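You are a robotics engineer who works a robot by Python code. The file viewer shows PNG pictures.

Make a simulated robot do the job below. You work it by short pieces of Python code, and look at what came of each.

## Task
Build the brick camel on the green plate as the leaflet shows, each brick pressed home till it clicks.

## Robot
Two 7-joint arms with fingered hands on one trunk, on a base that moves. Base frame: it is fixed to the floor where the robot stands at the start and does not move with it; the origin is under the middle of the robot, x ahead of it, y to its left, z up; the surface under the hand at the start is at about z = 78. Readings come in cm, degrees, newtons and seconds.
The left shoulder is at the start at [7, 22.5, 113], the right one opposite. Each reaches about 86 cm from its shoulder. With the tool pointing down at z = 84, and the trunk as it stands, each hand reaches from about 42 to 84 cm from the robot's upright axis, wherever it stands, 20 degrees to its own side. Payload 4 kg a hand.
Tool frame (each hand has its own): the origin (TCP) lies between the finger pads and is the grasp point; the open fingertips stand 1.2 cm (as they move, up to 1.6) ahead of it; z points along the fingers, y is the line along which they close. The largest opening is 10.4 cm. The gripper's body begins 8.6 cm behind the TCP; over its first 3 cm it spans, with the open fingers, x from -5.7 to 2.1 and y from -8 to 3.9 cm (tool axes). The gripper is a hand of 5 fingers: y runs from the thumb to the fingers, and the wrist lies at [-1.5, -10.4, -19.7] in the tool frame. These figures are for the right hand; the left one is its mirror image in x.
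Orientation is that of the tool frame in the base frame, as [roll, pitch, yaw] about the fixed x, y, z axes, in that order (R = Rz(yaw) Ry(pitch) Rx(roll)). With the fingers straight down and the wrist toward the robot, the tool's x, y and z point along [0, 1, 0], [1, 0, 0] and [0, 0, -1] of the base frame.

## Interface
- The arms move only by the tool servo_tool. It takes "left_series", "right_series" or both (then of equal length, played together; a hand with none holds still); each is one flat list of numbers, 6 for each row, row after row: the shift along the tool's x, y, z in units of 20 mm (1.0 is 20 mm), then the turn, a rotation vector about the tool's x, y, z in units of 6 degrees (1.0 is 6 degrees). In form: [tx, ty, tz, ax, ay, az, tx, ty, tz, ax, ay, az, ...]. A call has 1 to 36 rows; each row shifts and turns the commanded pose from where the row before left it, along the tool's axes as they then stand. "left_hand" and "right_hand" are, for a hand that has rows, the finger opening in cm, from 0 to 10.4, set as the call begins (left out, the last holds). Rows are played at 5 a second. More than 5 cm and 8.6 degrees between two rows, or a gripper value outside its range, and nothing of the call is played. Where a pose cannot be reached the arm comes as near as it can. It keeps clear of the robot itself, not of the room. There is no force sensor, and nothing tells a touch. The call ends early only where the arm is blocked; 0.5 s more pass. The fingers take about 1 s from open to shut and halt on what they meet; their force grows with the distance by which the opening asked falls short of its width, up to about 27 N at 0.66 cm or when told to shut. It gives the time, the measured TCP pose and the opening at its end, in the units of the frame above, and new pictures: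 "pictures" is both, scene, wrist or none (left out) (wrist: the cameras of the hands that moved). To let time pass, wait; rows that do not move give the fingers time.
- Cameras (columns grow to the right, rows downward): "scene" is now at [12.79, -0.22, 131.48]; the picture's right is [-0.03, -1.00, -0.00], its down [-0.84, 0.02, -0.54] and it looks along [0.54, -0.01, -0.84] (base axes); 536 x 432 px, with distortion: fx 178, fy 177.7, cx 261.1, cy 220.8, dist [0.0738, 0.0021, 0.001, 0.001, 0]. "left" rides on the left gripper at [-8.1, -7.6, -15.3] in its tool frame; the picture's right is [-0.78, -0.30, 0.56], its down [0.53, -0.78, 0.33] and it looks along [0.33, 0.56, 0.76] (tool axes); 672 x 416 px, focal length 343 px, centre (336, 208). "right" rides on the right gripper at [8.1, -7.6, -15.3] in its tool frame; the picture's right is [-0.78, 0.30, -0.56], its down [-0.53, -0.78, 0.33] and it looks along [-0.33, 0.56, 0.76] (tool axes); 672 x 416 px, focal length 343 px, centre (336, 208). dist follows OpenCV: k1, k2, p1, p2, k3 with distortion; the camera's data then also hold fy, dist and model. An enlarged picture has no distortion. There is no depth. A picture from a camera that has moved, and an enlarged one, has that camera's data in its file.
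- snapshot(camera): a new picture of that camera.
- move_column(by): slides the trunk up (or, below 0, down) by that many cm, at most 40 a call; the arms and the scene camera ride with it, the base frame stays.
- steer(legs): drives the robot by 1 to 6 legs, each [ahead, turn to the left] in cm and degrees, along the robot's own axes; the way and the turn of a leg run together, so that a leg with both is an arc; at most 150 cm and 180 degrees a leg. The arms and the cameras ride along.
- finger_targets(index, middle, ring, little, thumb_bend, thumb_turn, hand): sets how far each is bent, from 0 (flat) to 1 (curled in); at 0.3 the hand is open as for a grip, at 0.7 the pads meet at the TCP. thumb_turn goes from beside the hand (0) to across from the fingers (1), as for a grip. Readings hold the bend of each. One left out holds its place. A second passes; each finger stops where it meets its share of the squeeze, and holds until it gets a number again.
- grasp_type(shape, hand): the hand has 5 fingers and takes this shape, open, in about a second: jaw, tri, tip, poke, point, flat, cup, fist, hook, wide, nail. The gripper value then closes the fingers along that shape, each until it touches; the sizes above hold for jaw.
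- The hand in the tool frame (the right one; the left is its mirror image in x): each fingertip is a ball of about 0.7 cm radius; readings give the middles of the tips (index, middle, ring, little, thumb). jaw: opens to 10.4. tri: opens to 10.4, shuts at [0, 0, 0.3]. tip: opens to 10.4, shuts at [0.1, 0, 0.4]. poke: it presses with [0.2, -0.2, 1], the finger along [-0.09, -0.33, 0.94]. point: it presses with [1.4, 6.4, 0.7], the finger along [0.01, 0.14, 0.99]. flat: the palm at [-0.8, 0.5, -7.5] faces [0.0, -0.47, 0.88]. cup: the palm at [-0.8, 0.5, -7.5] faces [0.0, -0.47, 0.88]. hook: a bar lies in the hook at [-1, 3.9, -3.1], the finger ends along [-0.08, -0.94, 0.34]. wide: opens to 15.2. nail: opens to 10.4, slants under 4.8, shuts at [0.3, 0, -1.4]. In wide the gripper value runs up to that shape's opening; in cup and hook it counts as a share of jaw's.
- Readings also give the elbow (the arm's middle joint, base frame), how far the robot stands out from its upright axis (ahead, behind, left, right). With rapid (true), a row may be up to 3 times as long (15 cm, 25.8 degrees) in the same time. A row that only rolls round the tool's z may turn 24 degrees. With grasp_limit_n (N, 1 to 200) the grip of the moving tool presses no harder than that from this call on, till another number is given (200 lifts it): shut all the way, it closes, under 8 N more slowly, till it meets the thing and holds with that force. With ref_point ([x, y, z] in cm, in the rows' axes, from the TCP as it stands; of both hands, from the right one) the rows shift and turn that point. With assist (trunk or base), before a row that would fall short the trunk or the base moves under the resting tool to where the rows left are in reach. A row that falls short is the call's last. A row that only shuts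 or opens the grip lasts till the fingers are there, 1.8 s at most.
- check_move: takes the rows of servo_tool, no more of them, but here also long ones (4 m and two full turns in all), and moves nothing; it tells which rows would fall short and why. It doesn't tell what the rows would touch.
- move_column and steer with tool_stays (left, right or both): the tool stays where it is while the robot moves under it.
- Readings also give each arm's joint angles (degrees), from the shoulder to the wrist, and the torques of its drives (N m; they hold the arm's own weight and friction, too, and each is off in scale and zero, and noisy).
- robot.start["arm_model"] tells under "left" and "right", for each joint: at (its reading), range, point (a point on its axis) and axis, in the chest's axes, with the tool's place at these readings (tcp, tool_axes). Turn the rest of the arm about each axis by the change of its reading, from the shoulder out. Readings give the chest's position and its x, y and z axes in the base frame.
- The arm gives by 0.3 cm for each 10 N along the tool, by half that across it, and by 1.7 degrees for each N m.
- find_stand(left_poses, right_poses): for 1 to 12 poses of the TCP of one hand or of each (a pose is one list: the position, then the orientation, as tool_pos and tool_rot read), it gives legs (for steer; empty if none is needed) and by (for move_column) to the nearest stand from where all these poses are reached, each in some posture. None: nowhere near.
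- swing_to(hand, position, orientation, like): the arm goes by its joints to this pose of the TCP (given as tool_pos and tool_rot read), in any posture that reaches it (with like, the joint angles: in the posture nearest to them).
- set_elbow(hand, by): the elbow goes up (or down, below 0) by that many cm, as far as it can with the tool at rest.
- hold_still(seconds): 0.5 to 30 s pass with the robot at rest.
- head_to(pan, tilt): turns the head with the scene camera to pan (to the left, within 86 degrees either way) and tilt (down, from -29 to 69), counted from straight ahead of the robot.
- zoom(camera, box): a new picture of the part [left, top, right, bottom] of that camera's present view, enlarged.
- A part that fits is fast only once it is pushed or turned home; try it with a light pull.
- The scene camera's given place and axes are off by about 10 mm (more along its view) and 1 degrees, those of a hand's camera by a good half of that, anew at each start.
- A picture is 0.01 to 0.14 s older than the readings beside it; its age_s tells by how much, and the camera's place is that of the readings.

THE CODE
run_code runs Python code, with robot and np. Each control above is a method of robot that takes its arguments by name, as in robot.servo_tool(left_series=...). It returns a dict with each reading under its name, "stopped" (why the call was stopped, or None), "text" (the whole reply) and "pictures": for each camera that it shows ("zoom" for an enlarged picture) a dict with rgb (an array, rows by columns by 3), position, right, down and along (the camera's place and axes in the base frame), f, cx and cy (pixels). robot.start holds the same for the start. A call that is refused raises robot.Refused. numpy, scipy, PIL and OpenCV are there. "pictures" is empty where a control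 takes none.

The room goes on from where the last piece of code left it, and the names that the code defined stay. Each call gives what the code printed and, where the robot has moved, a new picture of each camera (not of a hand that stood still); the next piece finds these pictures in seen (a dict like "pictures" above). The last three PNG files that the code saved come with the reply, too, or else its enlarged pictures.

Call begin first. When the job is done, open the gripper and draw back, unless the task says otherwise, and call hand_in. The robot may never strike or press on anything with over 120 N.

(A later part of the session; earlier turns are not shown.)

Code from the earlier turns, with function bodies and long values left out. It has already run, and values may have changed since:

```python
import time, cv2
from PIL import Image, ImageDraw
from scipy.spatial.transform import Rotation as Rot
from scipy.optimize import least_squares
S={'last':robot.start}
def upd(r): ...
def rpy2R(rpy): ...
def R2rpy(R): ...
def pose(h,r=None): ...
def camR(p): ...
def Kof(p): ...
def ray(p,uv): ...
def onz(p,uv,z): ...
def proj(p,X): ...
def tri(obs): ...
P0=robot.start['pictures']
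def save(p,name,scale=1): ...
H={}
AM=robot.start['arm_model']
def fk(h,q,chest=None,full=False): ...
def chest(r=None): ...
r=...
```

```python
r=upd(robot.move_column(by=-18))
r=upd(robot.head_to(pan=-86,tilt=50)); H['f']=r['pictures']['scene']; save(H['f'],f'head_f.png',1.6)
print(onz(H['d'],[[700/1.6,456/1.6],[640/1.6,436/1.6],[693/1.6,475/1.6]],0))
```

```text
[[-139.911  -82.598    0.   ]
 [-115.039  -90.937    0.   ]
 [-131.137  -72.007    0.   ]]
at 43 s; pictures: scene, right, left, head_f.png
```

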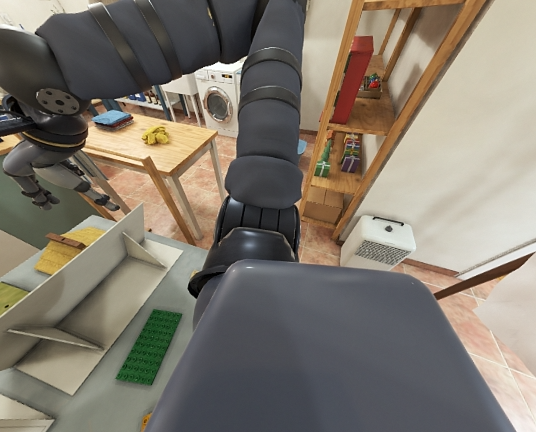

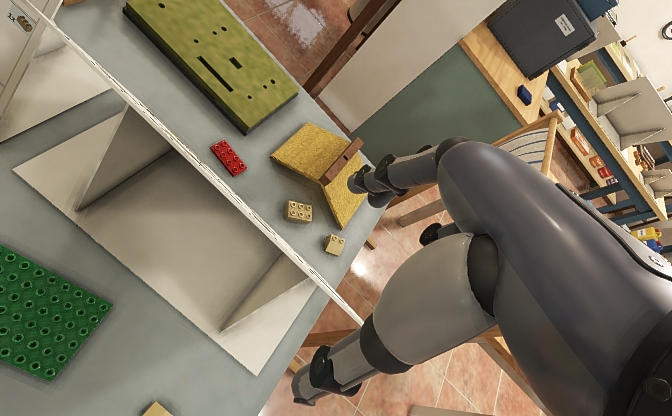

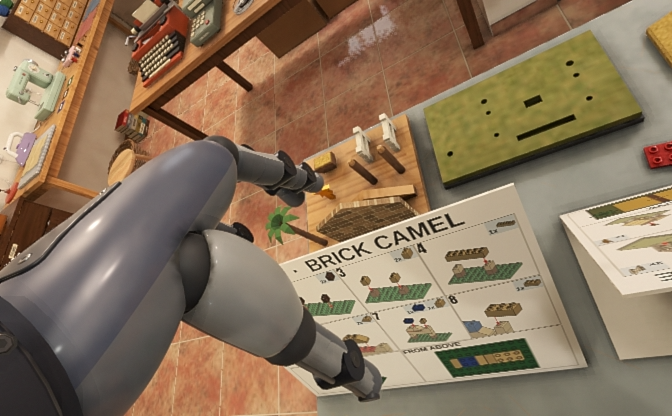

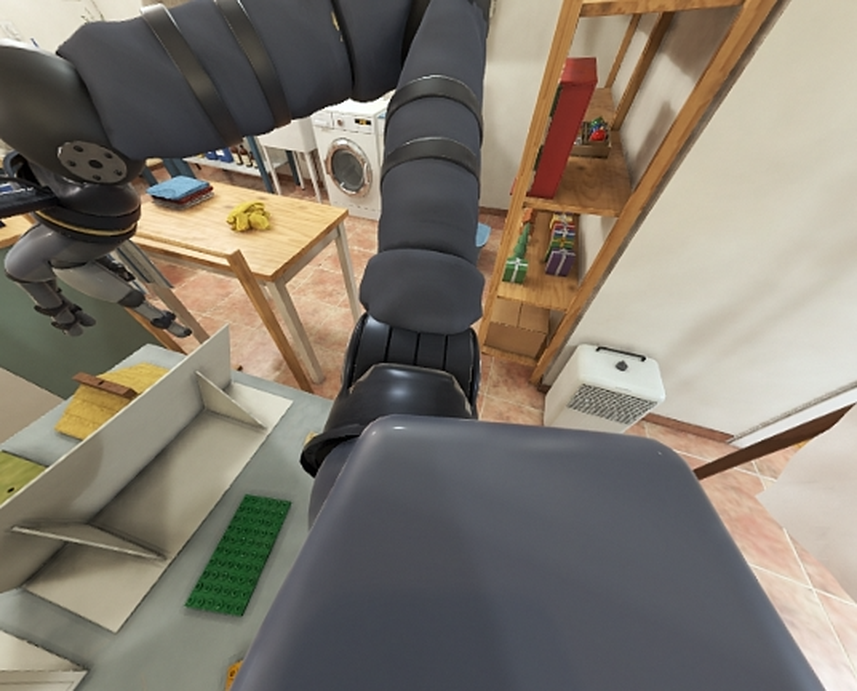

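```python
print(tri([(H['d'],[703/1.6,505/1.6]),(H['f'],[757/1.6,496/1.6])]))
r=upd(robot.head_to(pan=-5,tilt=52))
r=upd(robot.steer(legs=[[-14,0]]))
print(r['text'])
CMD={}
def Rdown(yaw=90.): return rpy2R([180,0,yaw])
def rows_between(p0,R0,p1,R1,step=2.0,astep=6.0,ease=True,nmin=1):
    d=np.linalg.norm(p1-p0); rv=Rot.from_matrix(R0.T@R1).as_rotvec(); a=np.degrees(np.linalg.norm(rv))
    k=1.5 if ease else 1.0
    n=int(max(nmin,np.ceil(k*d/step),np.ceil(k*a/astep)))
    s=np.linspace(0,1,n+1)
    if ease and n>2: s=3*s**2-2*s**3
    rows=[]
    for i in range(n):
        Ra=R0@Rot.from_rotvec(rv*s[i]).as_matrix()
        dp=Ra.T@((p1-p0)*(s[i+1]-s[i]))
        rows.append(np.r_[dp/2.0,np.degrees(rv*(s[i+1]-s[i]))/6.0])
    return rows
def play(h,rows,**kw):
    r=None
    for i in range(0,len(rows),36):
        r=upd(robot.servo_tool(**{h+'_series':[float(x) for x in np.array(rows[i:i+36]).ravel()]},**kw))
        if r.get('stopped'): break
    return r
def check(h,p,R,step=2.0):
    p0,R0=pose(h); rows=rows_between(p0,R0,np.array(p,float),R,step=4.5,astep=8,ease=False)
    return robot.check_move(**{h+'_series':[float(x) for x in np.array(rows).ravel()]})['text']
def goto(h,p,R=None,step=3.0,astep=8.0,w=None,quiet=False,**kw):
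    p0,R0=pose(h); p=np.array(p,float); R=R0 if R is None else R
    rows=rows_between(p0,R0,p,R,step,astep)
    if w is not None: kw[h+'_hand']=w
    r=play(h,rows,**kw)
    p1,R1=pose(h)
    if not quiet: print(h,'at',p1,R2rpy(R1),'err',p1-p,'%.2f deg'%np.degrees(Rot.from_matrix(R1.T@R).magnitude()),'w',r[h+'_gripper_width'],'q',r[h+'_joint angles'])
    return r
print(check('right',[31,-14,88],Rdown()))
print(check('left',[25,25,105],Rdown()))
```

```text
[-85.957 -41.926  50.476]
t: 47.1
left_tool_pos: [46.83, 8.16, 119.79]
left_tool_rot: [180.0, 0.0, 89.9]
left_gripper_width: 10.21
left_shape: tri
left_bend: [0.31, 0.3, 0.95, 0.96, 0.3, 0.97]
left_fingertips: [[-0.78, 5.81, 0.29], [0.88, 5.94, 0.35], [2.52, -0.64, -5.51], [3.64, -0.89, -6.2], [0.0, -6.0, 0.23]]
left_joint angles: [75.7, 10.9, -36.6, 90.8, 32.8, -115.1, 40.5]
left_joint torques: [16.45, 0.18, 3.46, 4.36, -0.53, 0.39, -0.03]
left_elbow: [25.23, 27.7, 116.65]
right_tool_pos: [29.23, -31.74, 116.41]
right_tool_rot: [-180.0, 0.0, 89.9]
right_gripper_width: 9.87
right_shape: tri
right_bend: [0.3, 0.3, 0.95, 0.96, 0.33, 0.97]
right_fingertips: [[0.88, 5.82, 0.33], [-0.84, 5.85, 0.42], [-2.49, -0.68, -5.49], [-3.6, -0.73, -6.07], [0.09, -5.97, 0.27]]
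right_joint angles: [6.7, 122.5, 5.5, 130.3, 95.4, -50.9, 48.9]
right_joint torques: [5.81, 8.63, 6.29, -3.74, -0.53, 0.52, 0.03]
right_elbow: [-6.72, -49.97, 141.14]
trunk travel left (down, up): [-72.6, 21.4]
robot x, y, heading: [-13.59, -0.02, 0.1]
stands out: [68.2, 27.0, 34.8, 58.4]
chest position: [-13.59, -0.05, 123.17]
chest axes: [[1.0, 0.0, -0.0009], [0.0, 1.0, 0.0001], [0.0009, -0.0001, 1.0]]
head pan, tilt: [-5.0, 52.1]
right hand would fall short: row 8 (row 8: joint 1, 2 at its end (1 is at the shoulder); short by 3.9 cm and 0.0 degrees; another posture of the arm reaches the last pose; with assist the robot looks for a place from which the rows are in reach)
right fingertips at the last pose, as now bent (base frame): [[36.7, -13.1, 87.7], [36.8, -14.9, 87.6], [30.2, -16.6, 93.5], [30.1, -17.7, 94.1], [24.9, -14.1, 87.8]]
left hand would fall short: row 7 (row 7: joint 4 at its end (1 is at the shoulder); short by 3.3 cm and 0.0 degrees; the last pose is in reach with the trunk moved by -10.0 cm; with assist the robot looks for a place from which the rows are in reach)
left fingertips at the last pose, as now bent (base frame): [[30.7, 24.2, 104.7], [30.8, 25.9, 104.6], [24.2, 27.5, 110.5], [24.0, 28.6, 111.2], [18.9, 25.0, 104.8]]
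at 47 s; pictures: scene, right, left
```

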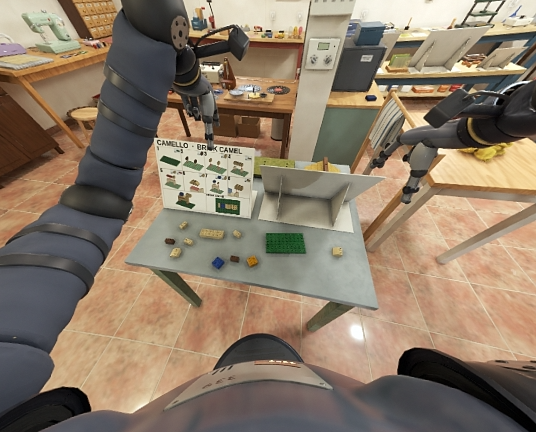

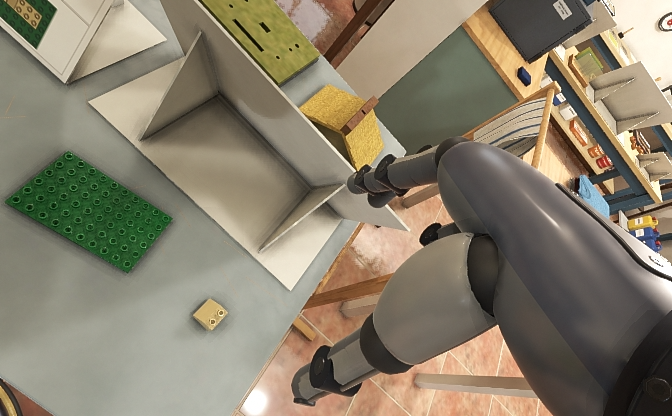

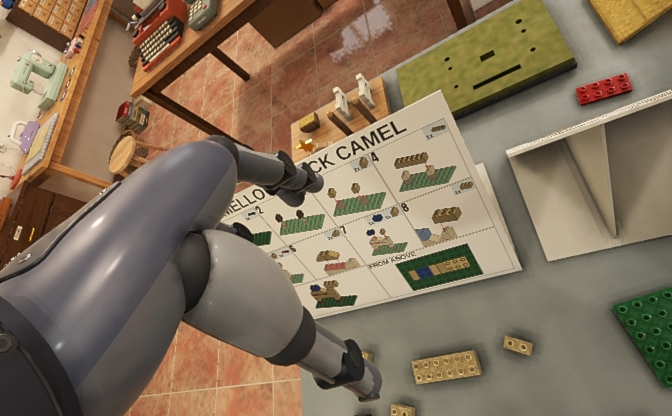

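```python
def ik(h,p,R,q0,ch=None,wq=0.002,fix=None):
    ch=ch or chest(); lim=np.array(AM[h]['range'],float)
    q0=np.clip(np.array(q0,float),lim[:,0]+1,lim[:,1]-1)
    def f(q):
        pp,RR=fk(h,q,ch)
        e=[pp-p,np.degrees(Rot.from_matrix(RR.T@R).as_rotvec())*0.5,wq*(q-q0)]
        if fix: e.append([ (q[fix[0]]-fix[1])*0.3])
        return np.concatenate(e)
    s=least_squares(f,q0,bounds=(lim[:,0],lim[:,1]))
    return s.x,np.linalg.norm(s.fun[:6])
for cz in [113,120,127]:
  ch=(np.array([-13.6,0,cz]),np.eye(3))
  for p in [[37,-14,80],[37,-14,92]]:
    for j2 in [15,35,55]:
        q,e=ik('right',np.array(p,float),Rdown(86),[60,35,-40,90,40,-80,40],ch,fix=(1,j2))
        print(cz,p,q.round(0),round(e,2),fk('right',q,ch,True)[2][3])
```

```text
113 [37, -14, 80] [ 18.  15. -26. 118.   2. -96.  33.] 0.0 [  5.214 -30.182  83.115]
113 [37, -14, 80] [ 36.  35. -51. 118.  19. -91.  60.] 0.0 [ 10.751 -40.148  91.116]
113 [37, -14, 80] [ 68.  48. -90. 120.  32. -75.  84.] 1.55 [ 15.342 -45.523 104.061]
113 [37, -14, 92] [  35.   15.  -26.  123.   12. -115.   35.] 0.35 [ 13.408 -30.392  87.922]
113 [37, -14, 92] [  52.   35.  -49.  123.   34. -105.   61.] 0.0 [ 16.288 -40.192  97.047]
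113 [37, -14, 92] [ 87.  49. -90. 125.  51. -82.  83.] 1.36 [ 16.575 -46.026 112.005]
120 [37, -14, 80] [ 12.  15. -27. 111.  -1. -83.  34.] 0.0 [  1.726 -30.161  88.955]
120 [37, -14, 80] [ 31.  35. -55. 111.  13. -80.  62.] 0.0 [  8.721 -40.076  96.594]
120 [37, -14, 80] [ 58.  46. -90. 113.  22. -70.  85.] 1.81 [ 14.123 -44.783 107.138]
120 [37, -14, 92] [  25.   15.  -26.  121.    6. -105.   33.] 0.0 [  8.481 -30.188  91.626]
120 [37, -14, 92] [ 42.  35. -50. 121.  25. -98.  60.] 0.0 [ 12.921 -40.176 100.053]
120 [37, -14, 92] [ 76.  48. -90. 123.  39. -79.  84.] 1.43 [ 16.057 -45.837 114.214]
127 [37, -14, 80] [  8.  15. -29. 102.  -4. -71.  37.] 0.0 [ -0.209 -30.112  95.487]
127 [37, -14, 80] [ 31.  35. -64. 102.   9. -70.  69.] 0.0 [  8.654 -39.947 103.454]
127 [37, -14, 80] [ 50.  43. -90. 105.  14. -63.  87.] 2.22 [ 12.905 -43.622 110.726]
127 [37, -14, 92] [ 16.  15. -26. 116.   1. -92.  33.] 0.0 [  4.072 -30.178  96.687]
127 [37, -14, 92] [ 34.  35. -52. 116.  17. -88.  60.] 0.0 [ 10.025 -40.132 104.545]
127 [37, -14, 92] [ 65.  47. -90. 118.  29. -74.  84.] 1.61 [ 15.008 -45.35  116.881]
at 47 s; pictures: none, as the robot has not moved
```

```python
q,e=ik('right',np.array([28,-26,101.]),Rdown(90),[50,35,-50,123,30,-105,60],fix=(1,40)); print(q,e)
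r=upd(robot.swing_to(hand='right',position=[28,-26,101],orientation=[180,0,90],like=[float(x) for x in q]))
print(r['text'])
print(check('left',[30,30,112],Rdown(100)))
```

```text
[  15.291   40.002   -4.556  141.8     36.393 -107.548   34.696] 0.001468068749747905
t: 49.8
left_tool_pos: [46.66, 8.14, 119.72]
left_tool_rot: [180.0, 0.0, 89.9]
left_gripper_width: 10.21
left_shape: tri
left_bend: [0.31, 0.3, 0.95, 0.96, 0.3, 0.97]
left_fingertips: [[-0.78, 5.81, 0.29], [0.88, 5.94, 0.35], [2.52, -0.64, -5.51], [3.64, -0.89, -6.2], [0.0, -6.0, 0.23]]
left_joint angles: [75.5, 10.9, -36.6, 90.9, 32.7, -115.0, 40.5]
left_joint torques: [17.04, 0.41, 3.7, 4.48, -0.44, 0.4, -0.04]
left_elbow: [24.87, 27.55, 116.7]
right_tool_pos: [28.04, -26.07, 100.95]
right_tool_rot: [-179.8, 0.2, 89.9]
right_gripper_width: 9.87
right_shape: tri
right_bend: [0.3, 0.3, 0.95, 0.96, 0.33, 0.97]
right_fingertips: [[0.88, 5.82, 0.33], [-0.84, 5.85, 0.42], [-2.49, -0.68, -5.49], [-3.6, -0.73, -6.07], [0.09, -5.97, 0.27]]
right_joint angles: [22.3, 60.5, -19.5, 141.4, 45.2, -93.0, 51.7]
right_joint torques: [7.21, 7.58, 6.05, 2.32, -0.61, 0.56, -0.01]
right_elbow: [1.44, -50.7, 108.49]
trunk travel left (down, up): [-72.6, 21.4]
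robot x, y, heading: [-13.59, -0.02, 0.1]
stands out: [68.1, 27.0, 34.8, 58.8]
chest position: [-13.79, 0.02, 123.19]
chest axes: [[1.0, 0.0, -0.0001], [0.0, 1.0, 0.0002], [0.0001, -0.0002, 1.0]]
head pan, tilt: [-5.0, 52.1]
every row is in reach
left fingertips at the last pose, as now bent (base frame): [[35.9, 30.2, 111.8], [35.7, 31.9, 111.7], [28.9, 32.3, 117.6], [28.5, 33.4, 118.3], [24.1, 28.9, 111.9]]
at 50 s; pictures: scene, right
```

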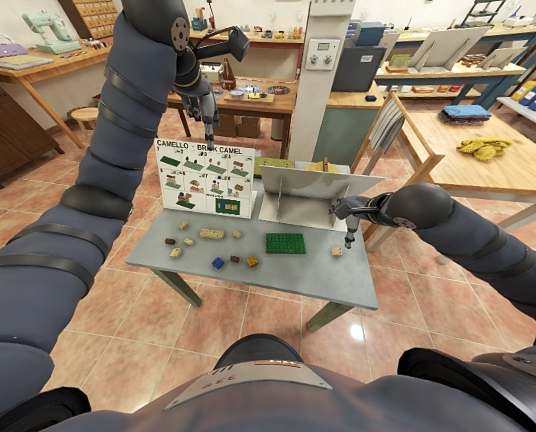

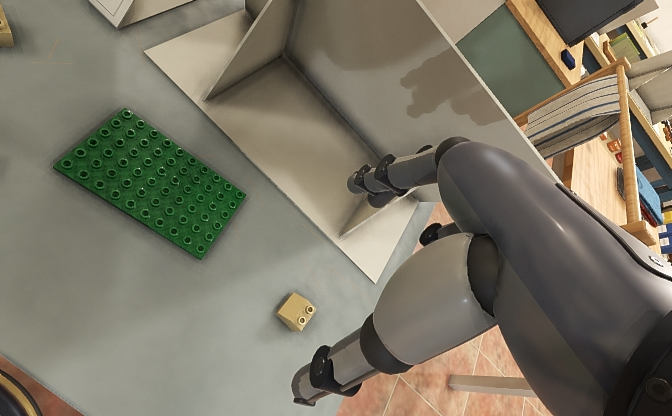

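```python
r=goto('left',[30,32,110],Rdown(100))
r=goto('right',[34,-20,88],Rdown(90),pictures='wrist')
p=r['pictures']['right']
print({k:(list(v) if isinstance(v,np.ndarray) and k!='rgb' else (v if k!='rgb' else 0)) for k,v in p.items()})
def camInTool(h,p):
    tp,tR=pose(h); return tR.T@(np.array(p['position'])-tp), tR.T@camR(p)
print(camInTool('right',p))
for i in range(3):
    r=upd(robot.hold_still(seconds=0.5)); p=robot.snapshot(camera='right')['pictures']['right']
    print(r['right_tool_pos'],r['right_tool_rot'],p['position'],camInTool('right',p)[0])
z=robot.zoom(camera='right',box=[140,110,364,249])
```

```text
left at [ 30.03  32.07 110.06] [179.9   0.1  99.8] err [0.03 0.07 0.06] 0.24 deg w 10.21 q [62.2, 79.8, -45.7, 134.5, 65.9, -87.3, 60.1]
right at [ 34.07 -19.91  88.03] [179.9  -0.4  90.3] err [0.07 0.09 0.03] 0.51 deg w 9.87 q [20.1, 43.0, -37.7, 122.8, 20.2, -81.0, 48.8]
{'position': [np.float64(26.34), np.float64(-11.97), np.float64(103.37)], 'right': [np.float64(0.2994), np.float64(-0.7769), np.float64(0.5539)], 'down': [np.float64(-0.774), np.float64(-0.5372), np.float64(-0.3351)], 'along': [np.float64(0.5579), np.float64(-0.3285), np.float64(-0.7622)], 'f': 343.4, 'cx': 336.0, 'cy': 208.0, 'age_s': 0.031, 'rgb': 0}
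(array([  8.087,  -7.662, -15.297]), array([[-0.775, -0.535, -0.337],
       [ 0.296, -0.777,  0.555],
       [-0.559,  0.33 ,  0.761]]))
[34.05, -19.89, 88.06] [179.9, -0.4, 90.3] [ 26.32 -11.97 103.39] [  8.067  -7.662 -15.287]
[34.05, -19.9, 88.06] [179.9, -0.4, 90.3] [ 26.31 -11.97 103.39] [  8.077  -7.672 -15.287]
[34.05, -19.9, 88.06] [179.9, -0.4, 90.3] [ 26.32 -11.97 103.39] [  8.077  -7.662 -15.287]
at 57 s; pictures: scene, right, left, 067_zoom.png
```

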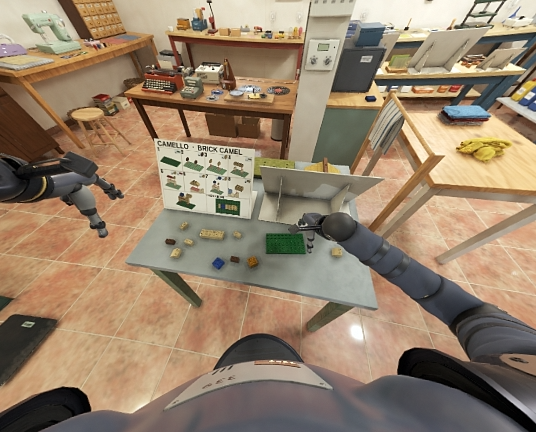

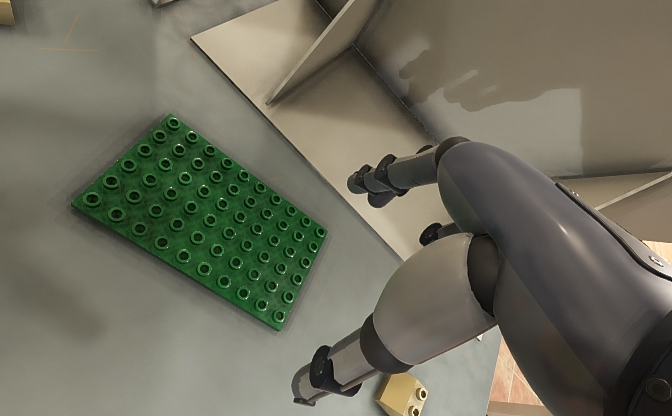

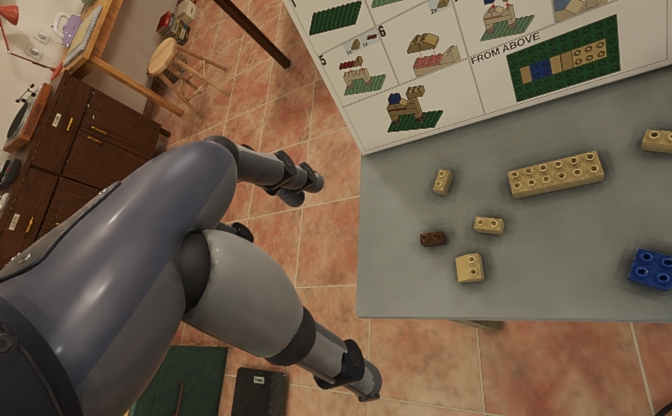

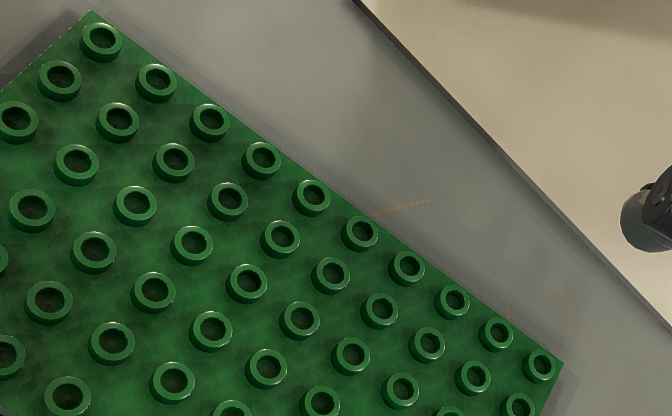

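```python
from scipy import ndimage as ndi
PITCH=1.6
def mkT(p,R):
    T=np.eye(4);T[:3,:3]=R;T[:3,3]=p;return T
def T6(x): return mkT(np.array(x[:3]),Rot.from_rotvec(np.radians(x[3:6])).as_matrix())
def ap(T,X): return np.array(X,float).reshape(-1,3)@T[:3,:3].T+T[:3,3]
inv=np.linalg.inv
CAL={'left':np.zeros(6),'right':np.zeros(6),'scene':np.zeros(6)}
def Tcam(p): return mkT(np.array(p['position'],float),camR(p))@T6(CAL[p['cam']])
def pj(p,X,Tc=None):
    Tc=Tcam(p) if Tc is None else Tc
    c=ap(inv(Tc),X)
    if 'dist' in p:
        return cv2.projectPoints(c,np.zeros(3),np.zeros(3),Kof(p),np.array(p['dist'],float))[0].reshape(-1,2)+OFF
    return np.c_[p['f']*c[:,0]/c[:,2]+p['cx'],p.get('fy',p['f'])*c[:,1]/c[:,2]+p['cy']]+OFF
OFF=-0.5
def unpj(p,uv,z):
    Tc=Tcam(p); uv=np.array(uv,float).reshape(-1,2)-OFF
    n=cv2.undistortPoints(uv.reshape(-1,1,2),Kof(p),np.array(p.get('dist',np.zeros(5)),float)).reshape(-1,2)
    v=np.c_[n,np.ones(len(n))]@Tc[:3,:3].T; o=Tc[:3,3]
    return o+v*((z-o[2])/v[:,2])[:,None]
def shot(cam,box=None):
    if box is None: p=dict(robot.snapshot(camera=cam)['pictures'][cam])
    else: p=dict(robot.zoom(camera=cam,box=[int(round(b)) for b in box])['pictures']['zoom'])
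    p['cam']=cam; p['tools']={h:mkT(*pose(h)) for h in ['left','right']}
    return p
def shot_at(cam,X,margin=1.15,maxz=6.0):
    p=shot(cam); uv=pj(p,X); Hh,W=p['rgb'].shape[:2]
    lo=uv.min(0);hi=uv.max(0);c=(lo+hi)/2
    zf=min(maxz,W/((hi[0]-lo[0])*margin+1e-6),Hh/((hi[1]-lo[1])*margin+1e-6))
    if zf<=1.05: return p
    w,h_=W/zf,Hh/zf
    c=np.array([np.clip(c[0],w/2,W-w/2),np.clip(c[1],h_/2,Hh-h_/2)])
    return shot(cam,[c[0]-w/2,c[1]-h_/2,c[0]+w/2,c[1]+h_/2])
def gray(p):
    if '_g' not in p: p['_g']=np.log(p['rgb'].astype(np.float32).max(2)*0.5+p['rgb'].astype(np.float32).mean(2)*0.5+8)
    return p['_g']
RES=0.02; RI=0.32; RO=0.47
def ring_template():
    n=int(0.56/RES); yy,xx=np.mgrid[-n:n+1,-n:n+1]*RES; rr=np.hypot(xx,yy)
    t=np.zeros_like(rr)
    a=(rr>RI+0.01)&(rr<RO-0.01); b=(rr<RI-0.01)&(rr>RI-0.11); c=(rr>RO+0.01)&(rr<RO+0.07)
    t[a]=1/a.sum(); t[b]=-0.7/b.sum(); t[c]=-0.3/c.sum()
    return ndi.gaussian_filter(t,0.7).astype(np.float32),n
TPL,TN=ring_template()
def find_ring(p,Tobj,c,search=0.4,Tc=None):
    m=int(search/RES); n=TN+m
    yy,xx=np.mgrid[-n:n+1,-n:n+1]*RES
    X=np.c_[xx.ravel()+c[0],yy.ravel()+c[1],np.full(xx.size,c[2])]
    uv=pj(p,ap(Tobj,X),Tc).astype(np.float32); Hh,W=p['rgb'].shape[:2]
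    cu=uv[len(uv)//2]
    if not(6<cu[0]<W-6 and 6<cu[1]<Hh-6): return None
    patch=cv2.remap(gray(p),uv[:,0].reshape(xx.shape),uv[:,1].reshape(xx.shape),cv2.INTER_LINEAR,borderMode=cv2.BORDER_REPLICATE)
    s=cv2.matchTemplate(patch,TPL,cv2.TM_CCORR)
    i,j=np.unravel_index(s.argmax(),s.shape)
    if i in(0,s.shape[0]-1) or j in (0,s.shape[1]-1): return None
    di=(s[i-1,j]-s[i+1,j])/(2*(s[i-1,j]-2*s[i,j]+s[i+1,j])); dj=(s[i,j-1]-s[i,j+1])/(2*(s[i,j-1]-2*s[i,j]+s[i,j+1]))
    cc=np.array([c[0]+(j+dj-m)*RES,c[1]+(i+di-m)*RES,c[2]])
    u=pj(p,ap(Tobj,cc),Tc)[0]
    ext=pj(p,ap(Tobj,cc+np.array([[.5,0,0],[-.5,0,0],[0,.5,0],[0,-.5,0]])),Tc)
    if ext.min()<0 or ext[:,0].max()>W or ext[:,1].max()>Hh: return None
    return u,float(s[i,j]),cc,patch
# plate frame: origin centre of stud tops, x along the camel (col 0 -> 9), y across, z up
PST=np.array([[(i-4.5)*PITCH,(j-2.5)*PITCH,0] for i in range(10) for j in range(6)])
p=shot('right')
corn=np.array([[(0-4.5),(5-2.5),0],[(9-4.5),(5-2.5),0],[(9-4.5),(0-2.5),0],[(0-4.5),(0-2.5),0]])*PITCH
uvc=np.array([[174,123],[320,232],[278,318],[92,198]],float)
ok,rv,tv=cv2.solvePnP(corn,uvc-OFF,Kof(p),None,flags=cv2.SOLVEPNP_IPPE)
Tpl=Tcam(p)@mkT(tv.ravel(),cv2.Rodrigues(rv)[0]); print(Tpl[:3,3],R2rpy(Tpl[:3,:3]))
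def detect(p,Tobj,studs,search=0.4,Tc=None):
    out=[]
    for k,c in enumerate(studs):
        f=find_ring(p,Tobj,c,search,Tc)
        if f: out.append((k,f[0],f[1],f[3]))
    return out
def pnp(p,Tobj,studs,det):
    Tc=Tcam(p); ks=[d[0] for d in det]; uv=np.array([d[1] for d in det])
    f=lambda x:(pj(p,ap(Tobj@T6(x),studs[ks]),Tc)-uv).ravel()
    s=least_squares(f,np.zeros(6),loss='soft_l1',f_scale=0.5)
    return Tobj@T6(s.x),f(s.x).reshape(-1,2)
z=shot_at('right',ap(Tpl,corn))
for it in range(2):
    det=detect(z,Tpl,PST,0.5 if it==0 else 0.2); Tpl,res=pnp(z,Tpl,PST,det)
    print(len(det),np.median([d[2] for d in det]),res.std(0),Tpl[:3,3],R2rpy(Tpl[:3,:3]),z['f'])
avg=np.mean([d[3] for d in det],0); n=avg.shape[0]//2
print(np.exp(avg[n,:]).round(0)); print(np.exp(avg[:,n]).round(0))
save(np.clip(np.exp(avg)*2,0,255).astype(np.uint8),'avg.png',6)
```

```text
[ 37.487 -14.447  79.119] [  0.656   0.529 -94.344]
60 0.7299858927726746 [0.044 0.052] [ 37.564 -14.41   79.142] [ -0.135  -0.276 -94.163] 637.4
60 0.7395566999912262 [0.044 0.052] [ 37.564 -14.41   79.141] [ -0.137  -0.283 -94.165] 637.4
[60. 60. 59. 58. 58. 57. 56. 55. 55. 54. 52. 50. 47. 47. 53. 68. 79. 82. 81. 82. 83. 83. 73. 53. 37. 30. 29. 30. 32. 33. 34. 34. 35. 36. 36. 36. 36. 36. 36.
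 36. 36. 35. 35. 34. 33. 31. 30. 28. 27. 26. 26. 27. 35. 53. 75. 85. 85. 84. 85. 89. 88. 74. 61. 59. 61. 63. 63. 63. 64. 64. 64. 64. 63. 63. 63. 62. 62.]
[55. 54. 53. 49. 45. 41. 38. 35. 33. 32. 31. 31. 31. 34. 42. 60. 77. 83. 82. 82. 83. 84. 77. 58. 42. 36. 34. 34. 35. 36. 36. 37. 37. 38. 38. 37. 37. 37. 36.
 35. 35. 33. 30. 28. 25. 23. 21. 21. 20. 20. 20. 23. 29. 45. 65. 79. 83. 83. 83. 84. 82. 73. 65. 63. 62. 63. 63. 62. 62. 62. 62. 62. 61. 61. 61. 60. 60.]
at 57 s; pictures: avg.png
```

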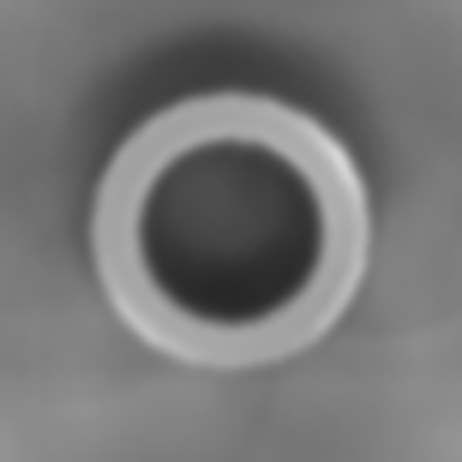

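```python
RI=0.305;RO=0.465;TPL,TN=ring_template()
CT={'right':mkT(*camInTool('right',shot('right'))),'left':mkT(*camInTool('left',shot('left')))}
U=np.array([np.cos(np.radians(-15)),np.sin(np.radians(-15)),0]); V=np.array([-U[1],U[0],0])
def view_pose(h,target,R,px,dist):
    Rc=R@CT[h][:3,:3]; d=np.array([(px[0]-336)/343.4,(px[1]-208)/343.4,1]); d/=np.linalg.norm(d)
    cam=np.array(target)-Rc@d*dist
    return cam-R@CT[h][:3,3]
def Rtilt(yaw,rx=0,ry=0): return Rdown(yaw)@Rot.from_euler('xy',[rx,ry],degrees=True).as_matrix()
cands=[(90,0,0,(200,200),34),(70,0,0,(200,220),30),(50,0,0,(190,220),30),(50,0,-15,(200,220),30),(70,15,-15,(200,220),30),(90,15,0,(200,220),30),(90,0,-20,(200,220),28),
       (110,0,0,(200,230),30),(130,0,0,(200,230),30),(130,-12,-15,(200,230),32),(110,-15,0,(200,230),30),(90,-15,10,(180,230),32),(90,0,12,(170,230),32),(90,0,0,(240,170),26)]
CP=[]
for yaw,rx,ry,px,d in cands:
    R=Rtilt(yaw,rx,ry); p=view_pose('right',Tpl[:3,3],R,px,d)
    q,e=ik('right',p,R,S['last']['right_joint angles'])
    tips=p+np.array([[0,7.4,1],[0,-6.8,1]])@R.T
    print(yaw,rx,ry,p,'u',(tips@U).round(1),'z',tips[:,2].round(1),round(e,2),q.round(0)); CP.append((p,R))
```

```text
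90 0 0 [ 30.804 -21.955  94.639] u [42.6 28.9] z [93.6 93.6] 0.0 [ 22.  49. -32. 134.  29. -90.  51.]
70 0 0 [ 31.69  -19.443  91.546] u [43.  28.9] z [90.5 90.5] 0.0 [  22.   35.  -38.  129.    9. -104.   64.]
50 0 0 [ 30.186 -17.846  91.713] u [40.5 27.6] z [90.7 90.7] 0.0 [  10.    6.  -25.  127.  -26. -115.   50.]
50 0 -15 [ 32.534 -14.495  92.868] u [41.8 28.9] z [91.9 91.9] 0.0 [  16.  -14.  -23.  111.  -51. -115.   31.]
70 15 -15 [ 36.055 -17.216  93.409] u [46.1 32.5] z [90.6 94.2] 0.0 [  55.   31.  -62.  105.   37. -115.   72.]
90 15 0 [ 37.106 -21.149  92.106] u [48.  34.7] z [89.2 92.9] 0.0 [ 36.  37. -35. 110.  38. -97.  40.]
90 0 -20 [ 34.53  -17.215  91.398] u [45.  31.3] z [90.5 90.5] 0.0 [  34.   30.  -52.  121.    5. -106.   44.]
110 0 0 [ 36.758 -21.414  91.78 ] u [47.1 35.5] z [90.8 90.8] 0.0 [ 27.  49. -34. 118.  42. -72.  25.]
130 0 0 [ 39.202 -21.268  91.78 ] u [47.6 39.5] z [90.8 90.8] 0.0 [ 31.  46. -32. 107.  58. -69.  -4.]
130 -12 -15 [ 33.968 -20.71   93.665] u [42.3 35. ] z [94.2 91.4] 0.0 [ 23.  63. -41. 129.  35. -50.  15.]
110 -15 0 [ 33.785 -22.496  90.533] u [44.5 33.3] z [91.5 87.8] 0.0 [ 11.  62. -34. 127.  25. -47.  40.]
90 -15 10 [ 30.697 -24.182  91.141] u [43.1 29.7] z [92.1 88.5] 0.0 [ -7.  56. -19. 135.  13. -57.  60.]
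90 0 12 [ 34.797 -25.537  92.075] u [47.3 33.6] z [91.1 91.1] 0.0 [ 14.  55. -23. 122.  42. -68.  45.]
90 0 0 [ 31.315 -20.985  85.768] u [42.8 29.1] z [84.8 84.8] 0.0 [ 14.  46. -38. 125.  17. -77.  51.]
at 57 s; pictures: none, as the robot has not moved
```

```python
cands=[(90,0,0,(200,200),34),(70,0,0,(200,220),30),(58,-5,0,(190,220),28),(62,-5,-12,(200,220),28),(75,10,-10,(200,220),28),(90,15,0,(220,200),28),(90,0,-20,(200,220),28),
       (110,0,0,(210,200),29),(128,0,0,(215,180),28),(130,-12,-15,(200,230),32),(110,-15,0,(200,230),30),(90,-15,10,(180,230),32),(90,0,12,(180,210),31),(90,0,0,(240,170),26)]
DATA={'right':[],'left':[]}
def calib_view(h,p,R):
    r=goto(h,p,R,quiet=True)
    if r.get('stopped'): return False
    upd(robot.hold_still(seconds=0.5))
    z=shot_at(h,ap(Tpl,corn),1.25); T=Tpl
    for s in [0.6,0.2]:
        det=detect(z,T,PST,s); det=[d for d in det if d[2]>0.35]; T,res=pnp(z,T,PST,det)
    good=np.linalg.norm(res,axis=1)<0.6; det=[d for d,g in zip(det,good) if g]; T,res=pnp(z,T,PST,det)
    print(len(det),res.std().round(3),T[:3,3],R2rpy(T[:3,:3]),'| tcp err',pose(h)[0]-p)
    DATA[h].append((z,[(d[0],d[1]) for d in det],inv(Tcam(z))@T,list(S['last'][h+'_joint angles'])))
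    return True
for yaw,rx,ry,px,d in cands:
    R=Rtilt(yaw,rx,ry); p=view_pose('right',Tpl[:3,3],R,px,d)
    if not calib_view('right',p,R): break
def fit_he(h,data):
    def f(x):
        D=T6(x[:6]); Tp=Tpl@T6(x[6:]); out=[]
        for z,det,Tco,q in data:
            E=inv(Tp)@mkT(np.array(z['position']),camR(z))@D@Tco
            out.append(np.r_[E[:3,3],np.degrees(Rot.from_matrix(E[:3,:3]).as_rotvec())*0.4])
        return np.concatenate(out)
    s=least_squares(f,np.zeros(12)); J=s.jac; cov=inv(J.T@J)*s.fun.var()
    print('D',s.x[:6],'sd',np.sqrt(np.diag(cov))); print(s.fun.reshape(-1,6)/[1,1,1,.4,.4,.4])
    return s.x[:6],Tpl@T6(s.x[6:])
D,Tp=fit_he('right',DATA['right']); print(Tp[:3,3],R2rpy(Tp[:3,:3]))
```

```text
60 0.045 [ 37.645 -14.425  79.091] [ -0.06   -0.116 -94.15 ] | tcp err [-0.114  0.065 -0.189]
60 0.048 [ 37.402 -14.486  79.011] [ -0.225  -0.194 -94.152] | tcp err [ 0.05  -0.017  0.164]
60 0.049 [ 37.212 -14.556  79.134] [ -0.245  -0.26  -94.22 ] | tcp err [0.115 0.122 0.01 ]
60 0.048 [ 37.283 -14.554  79.265] [ -0.284  -0.187 -94.162] | tcp err [-0.218 -0.247  0.029]
60 0.06 [ 37.447 -14.548  79.108] [ -0.171  -0.077 -94.12 ] | tcp err [0.1   0.274 0.044]
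60 0.061 [ 37.508 -14.478  78.923] [ -0.262   0.001 -94.03 ] | tcp err [-0.11  -0.316 -0.102]
60 0.039 [ 37.558 -14.47   79.181] [ -0.277  -0.382 -94.204] | tcp err [0.13  0.155 0.092]
60 0.048 [ 37.713 -14.204  79.021] [ -0.013  -0.166 -94.142] | tcp err [ 0.002  0.    -0.074]
60 0.052 [ 37.703 -14.097  79.057] [  0.219  -0.255 -94.113] | tcp err [ 0.007 -0.146 -0.002]
60 0.047 [ 37.883 -14.051  79.219] [  0.157  -0.423 -94.255] | tcp err [ 0.022 -0.05   0.005]
60 0.046 [ 37.64  -14.301  79.121] [  0.046  -0.373 -94.278] | tcp err [ 0.035  0.126 -0.033]
60 0.049 [ 37.412 -14.484  79.086] [  0.     -0.376 -94.208] | tcp err [-0.237 -0.088 -0.021]
60 0.056 [ 37.499 -14.38   78.878] [ -0.034  -0.285 -94.148] | tcp err [0.078 0.276 0.16 ]
60 0.049 [ 37.583 -14.533  79.058] [ -0.048  -0.338 -94.183] | tcp err [-0.055 -0.285  0.082]
D [-0.493  0.047 -0.402 -0.152  0.027  0.608] sd [0.056 0.051 0.043 0.103 0.074 0.1   0.028 0.028 0.054 0.068 0.067 0.13 ]
[[-0.023  0.104  0.047  0.028  0.134 -0.005]
 [-0.068  0.036 -0.041 -0.049  0.013 -0.008]
 [-0.019 -0.01   0.048  0.002 -0.057 -0.051]
 [-0.003  0.002  0.073  0.041 -0.005  0.041]
 [ 0.006  0.046  0.031  0.064  0.025  0.01 ]
 [ 0.05  -0.023 -0.028 -0.162  0.093  0.062]
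 [ 0.042 -0.002 -0.045 -0.012 -0.118  0.005]
 [-0.074  0.01  -0.025 -0.025  0.092  0.001]
 [ 0.016 -0.06   0.018  0.116 -0.019  0.03 ]
 [-0.034  0.103 -0.041  0.062 -0.026 -0.   ]
 [ 0.01  -0.07  -0.031 -0.029  0.007 -0.045]
 [ 0.024 -0.124  0.037 -0.005 -0.002  0.013]
 [-0.054 -0.043 -0.055 -0.068 -0.047 -0.014]
 [ 0.129  0.032  0.013  0.037 -0.09  -0.04 ]]
[ 37.183 -13.94   79.08 ] [ -0.008   0.031 -94.7  ]
at 81 s; pictures: scene, right, 121_zoom.png, 125_zoom.png, 129_zoom.png
```

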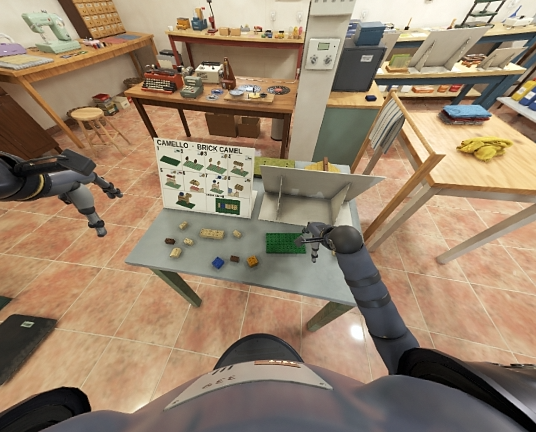

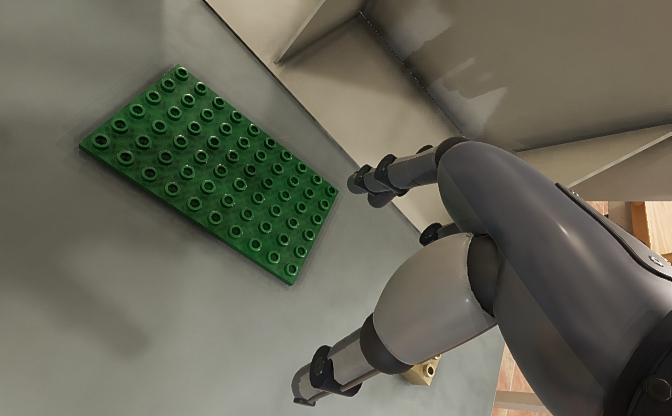

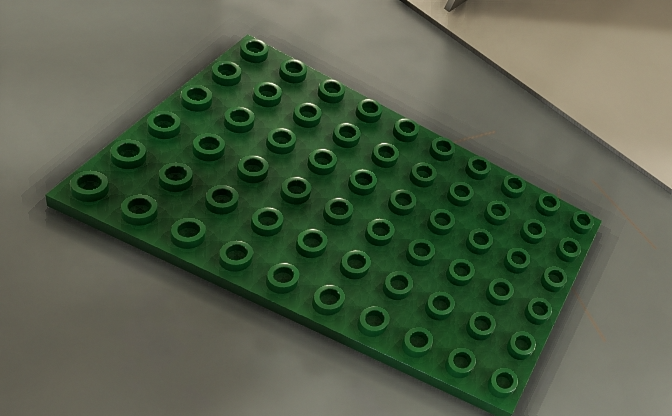

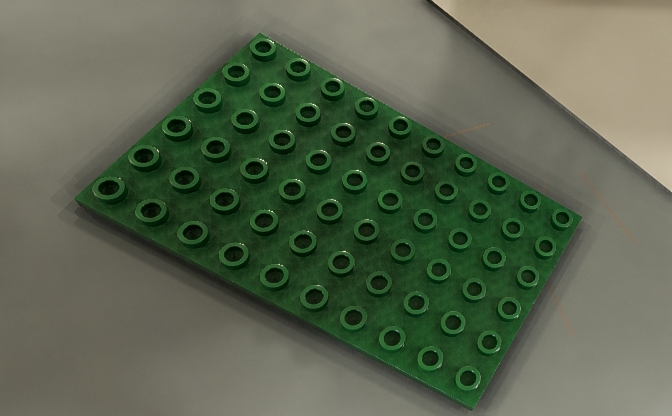

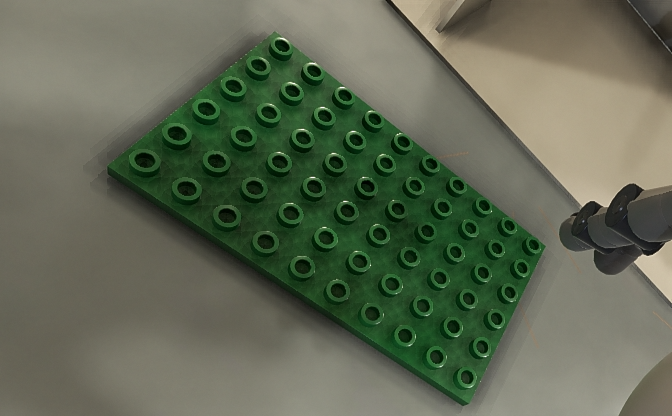

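```python
CAL['right']=D; Tpl=mkT(Tp[:3,3],rpy2R([0,0,R2rpy(Tp[:3,:3])[2]]))
def cmd(h):
    p,R=pose(h)
    if h in CMD:
        pc,Rc=CMD[h]
        if np.linalg.norm(pc-p)<CMDTOL[0] and np.degrees(Rot.from_matrix(Rc.T@R).magnitude())<CMDTOL[1]: return pc,Rc
        print('resync',h,pc-p)
    CMD[h]=(p,R); return CMD[h]
CMDTOL=[0.6,2.0]
def goto(h,p,R=None,step=3.0,astep=8.0,w=None,quiet=False,extra=0,nmin=1,**kw):
    p0,R0=cmd(h); p=np.array(p,float); R=R0 if R is None else R
    rows=rows_between(p0,R0,p,R,step,astep,nmin=nmin)+[np.zeros(6)]*extra
    if w is not None: kw[h+'_hand']=w
    r=play(h,rows,**kw); CMD[h]=(p,R)
    if r.get('stopped'): CMD.pop(h)
    p1,R1=pose(h)
    if not quiet: print(h,'at',p1,R2rpy(R1),'err',p1-p,'%.2f deg'%np.degrees(Rot.from_matrix(R1.T@R).magnitude()),'w',r[h+'_gripper_width'],'q',r[h+'_joint angles'])
    return r
goto('right',[31,-24,95],Rdown(90))
goto('right',[24,-45,100],Rdown(75))
candsL=[(90,0,0,(200,200),34),(70,0,0,(200,220),30),(50,0,0,(190,220),28),(50,-5,12,(200,220),28),(75,10,10,(200,220),28),(90,12,0,(220,200),28),(80,0,20,(200,220),28),
       (105,0,0,(210,200),29),(35,0,0,(215,180),28),(40,-12,15,(200,230),32),(70,-15,0,(200,230),30),(80,-15,-10,(180,230),32),(80,0,-12,(180,210),31),(75,0,0,(240,170),26)]
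CPL=[]
for yaw,rx,ry,px,d in candsL:
    R=Rtilt(yaw,rx,ry); p=view_pose('left',Tpl[:3,3],R,(672-px[0],px[1]),d)
    q,e=ik('left',p,R,[50,20,-45,110,20,-90,50])
    tips=p+np.array([[0,7.4,1],[0,-6.8,1]])@R.T
    print(yaw,rx,ry,p,'u',(tips@U).round(1),'z',tips[:,2].round(1),round(e,2),q.round(0)); CPL.append((p,R))
```

```text
right at [ 31.04 -23.79  94.93] [179.8   0.2  89.9] err [ 0.04  0.21 -0.07] 0.30 deg w 9.87 q [9.1, 20.5, -4.5, 134.1, 15.9, -103.0, 17.5]
right at [ 24.16 -44.9  100.03] [179.9   0.1  75.2] err [0.16 0.1  0.03] 0.25 deg w 9.87 q [-8.6, 39.4, 37.8, 132.3, 43.8, -99.9, 14.7]
90 0 0 [30.494 -6.237 94.625] u [38.2 24.5] z [93.6 93.6] 0.0 [  42.    2.  -64.  112.    6. -112.   66.]
70 0 0 [36.026 -6.194 91.527] u [43.8 29.6] z [90.5 90.5] 0.0 [ 44.   9. -61. 104.  18. -89.  47.]
50 0 0 [40.016 -6.448 89.832] u [47.  34.2] z [88.8 88.8] 0.0 [ 47.  11. -58.  93.  33. -73.  22.]
50 -5 12 [37.206 -7.86  90.602] u [44.8 32.1] z [90.3 89. ] 0.0 [ 47.  11. -68. 102.  17. -78.  30.]
75 10 10 [37.411 -8.868 91.078] u [45.5 31.6] z [88.8 91.3] 0.0 [  51.   -4.  -63.   85.   18. -100.   47.]
90 12 0 [34.467 -7.367 89.604] u [42.  28.6] z [87.1 90. ] 0.0 [  43.   -0.  -59.   94.   16. -103.   61.]
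80 0 20 [ 34.758 -10.546  91.422] u [43.6 29.5] z [90.5 90.5] 0.0 [  50.   -8.  -73.   87.    4. -108.   53.]
105 0 0 [30.565 -8.314 89.908] u [38.1 25.8] z [88.9 88.9] 0.0 [  38.   -4.  -67.  101.   -4. -113.   78.]
35 0 0 [40.148 -4.744 88.337] u [45.7 34.8] z [87.3 87.3] 0.0 [ 46.  14. -55.  90.  45. -68.   1.]
40 -12 15 [34.871 -7.069 93.698] u [41.5 30.6] z [94.2 91.4] 0.0 [ 47.  18. -69. 113.  19. -71.  24.]
70 -15 0 [33.498 -5.734 90.528] u [41.2 27.6] z [91.5 87.8] 0.0 [ 35.  15. -67. 115.  -2. -81.  54.]
80 -15 -10 [32.201 -2.979 91.108] u [39.2 25.6] z [92.  88.4] 0.0 [ 29.  19. -62. 121.  -5. -82.  64.]
80 0 -12 [35.161 -2.222 90.435] u [41.9 27.8] z [89.5 89.5] 0.0 [ 35.  17. -53. 112.  18. -84.  55.]
75 0 0 [32.927 -5.855 85.756] u [40.7 26.5] z [84.8 84.8] 0.0 [ 36.  10. -65. 105.   8. -87.  54.]
at 85 s; pictures: scene, right
```

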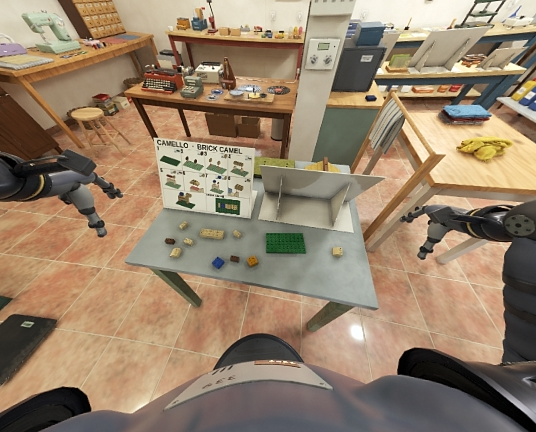

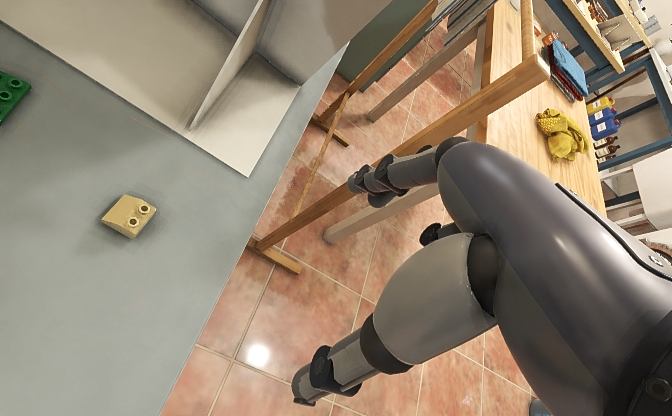

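```python
def blend(h,k):
    pc,Rc=CMD[h]; p,R=pose(h)
    CMD[h]=(pc+k*(p-pc),Rc@Rot.from_rotvec(k*Rot.from_matrix(Rc.T@R).as_rotvec()).as_matrix())
_goto=goto
def goto(h,p,R=None,free=0.35,**kw):
    r=_goto(h,p,R,**kw)
    if free and h in CMD: blend(h,free)
    return r
print(check('left',[30,5,100],Rdown(80)))
goto('left',[30,5,100],Rdown(80))
for p,R in CPL[1:]:
    if not calib_view('left',p,R): break
DL,Tp=fit_he('left',DATA['left']); print(Tp[:3,3],R2rpy(Tp[:3,:3]))
```

```text
every row is in reach
left fingertips at the last pose, as now bent (base frame): [[35.8, 3.2, 99.7], [36.2, 4.8, 99.6], [29.9, 7.5, 105.5], [29.9, 8.6, 106.2], [24.3, 6.0, 99.8]]
left at [ 30.19   4.88 100.03] [-179.9    0.    80.3] err [ 0.19 -0.12  0.03] 0.32 deg w 10.21 q [62.0, 30.1, -68.9, 130.0, 37.3, -101.6, 72.5]
60 0.055 [ 37.769 -13.679  78.978] [  0.181   0.141 -94.983] | tcp err [ 0.234 -0.146 -0.077]
Traceback (most recent call last):
  File "code19", line 13, in <module>
    if not calib_view('left',p,R): break
           ~~~~~~~~~~^^^^^^^^^^^^
  File "code17", line 11, in calib_view
    det=detect(z,T,PST,s); det=[d for d in det if d[2]>0.35]; T,res=pnp(z,T,PST,det)
                                                                    ~~~^^^^^^^^^^^^^
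  File "code15", line 80, in pnp
    s=least_squares(f,np.zeros(6),loss='soft_l1',f_scale=0.5)
  File "code15", line 79, in <lambda>
    f=lambda x:(pj(p,ap(Tobj@T6(x),studs[ks]),Tc)-uv).ravel()
                ~~~~~~~~~~~~~~~~~~~~~~~~~~~~~~~~~^~~
ValueError: operands could not be broadcast together with shapes (0,2) (0,)
at 93 s; pictures: scene, left, 139_zoom.png, 143_zoom.png
```

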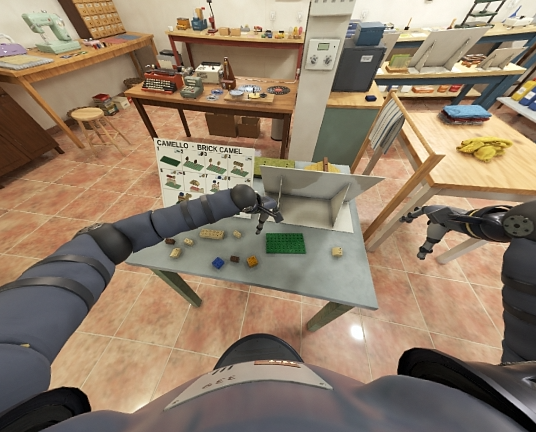

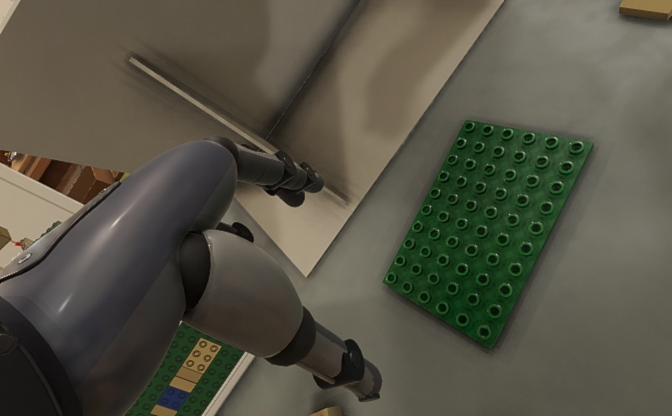

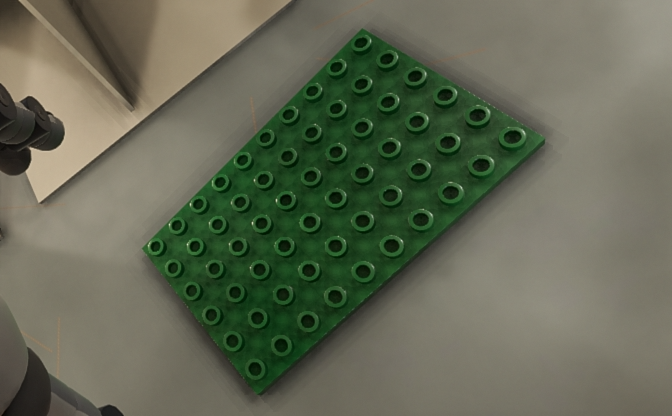

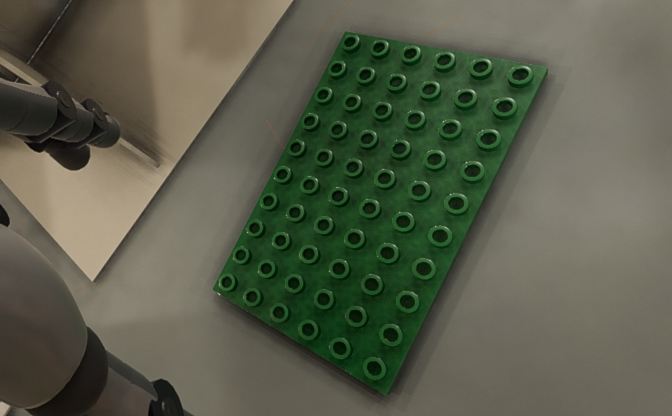

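```python
z,det,Tco,q=DATA['left'][0]
D0=inv(mkT(np.array(z['position']),camR(z)))@Tpl@inv(Tco)
def to6(T): return np.r_[T[:3,3],np.degrees(Rot.from_matrix(T[:3,:3]).as_rotvec())]
CAL['left']=to6(D0); print(CAL['left'])
for p,R in CPL[2:]:
    if not calib_view('left',p,R): break
DL,Tp=fit_he('left',DATA['left']); print(Tp[:3,3],R2rpy(Tp[:3,:3]))
```

```text
[ 0.36   0.037 -0.455 -0.211  0.122 -0.271]
60 0.041 [ 37.161 -13.964  79.05 ] [  0.1    -0.019 -94.623] | tcp err [-0.096 -0.032 -0.052]
60 0.049 [ 37.217 -13.914  79.001] [  0.082  -0.072 -94.816] | tcp err [-0.026  0.01  -0.092]
60 0.068 [ 37.263 -13.95   78.951] [  0.118   0.039 -94.754] | tcp err [ 0.059 -0.062  0.082]
60 0.065 [ 37.306 -13.841  79.155] [  0.034   0.048 -94.679] | tcp err [0.173 0.137 0.026]
60 0.065 [ 37.277 -13.978  79.094] [  0.273   0.034 -94.7  ] | tcp err [-0.068 -0.234  0.078]
60 0.069 [ 37.319 -13.862  78.996] [  0.056   0.088 -94.609] | tcp err [ 0.015  0.094 -0.108]
60 0.054 [ 37.344 -14.106  79.109] [  0.222  -0.093 -94.742] | tcp err [ 0.042  0.154 -0.017]
60 0.052 [ 37.172 -13.983  79.108] [  0.085  -0.047 -94.704] | tcp err [0.119 0.029 0.062]
60 0.053 [ 37.152 -13.9    79.126] [  0.2    -0.016 -94.613] | tcp err [-0.008 -0.076 -0.108]
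60 0.051 [ 37.232 -13.945  79.139] [  0.152  -0.038 -94.554] | tcp err [ 0.099  0.139 -0.018]
60 0.057 [ 37.351 -13.912  79.182] [  0.198   0.094 -94.602] | tcp err [ 0.089 -0.038  0.125]
60 0.055 [ 37.197 -13.923  79.114] [  0.12   -0.007 -94.69 ] | tcp err [ 0.123 -0.135  0.044]
D [ 0.367  0.158 -0.389 -0.215  0.284 -0.116] sd [0.061 0.056 0.053 0.114 0.08  0.12  0.034 0.033 0.061 0.081 0.08  0.146]
[[ 0.004 -0.077 -0.004 -0.133 -0.012 -0.033]
 [-0.007 -0.066 -0.032 -0.025  0.02   0.044]
 [-0.075  0.011 -0.082 -0.061 -0.002 -0.119]
 [-0.006 -0.013 -0.102 -0.046 -0.008 -0.051]
 [-0.061  0.006  0.094 -0.088 -0.048 -0.001]
 [ 0.012  0.019  0.029  0.093  0.001  0.025]
 [-0.009  0.041 -0.09  -0.051 -0.008  0.059]
 [ 0.109  0.151  0.019  0.115 -0.02  -0.074]
 [-0.008  0.002  0.011 -0.031  0.07   0.001]
 [-0.025 -0.076  0.015  0.079  0.017  0.049]
 [ 0.055 -0.012  0.024  0.058 -0.033  0.086]
 [ 0.01   0.068  0.095  0.104  0.054  0.04 ]
 [ 0.002 -0.055  0.023 -0.013 -0.031 -0.024]]
[ 37.154 -13.874  78.959] [ -0.014   0.011 -94.836]
at 115 s; pictures: scene, left, 184_zoom.png, 188_zoom.png, 192_zoom.png
```

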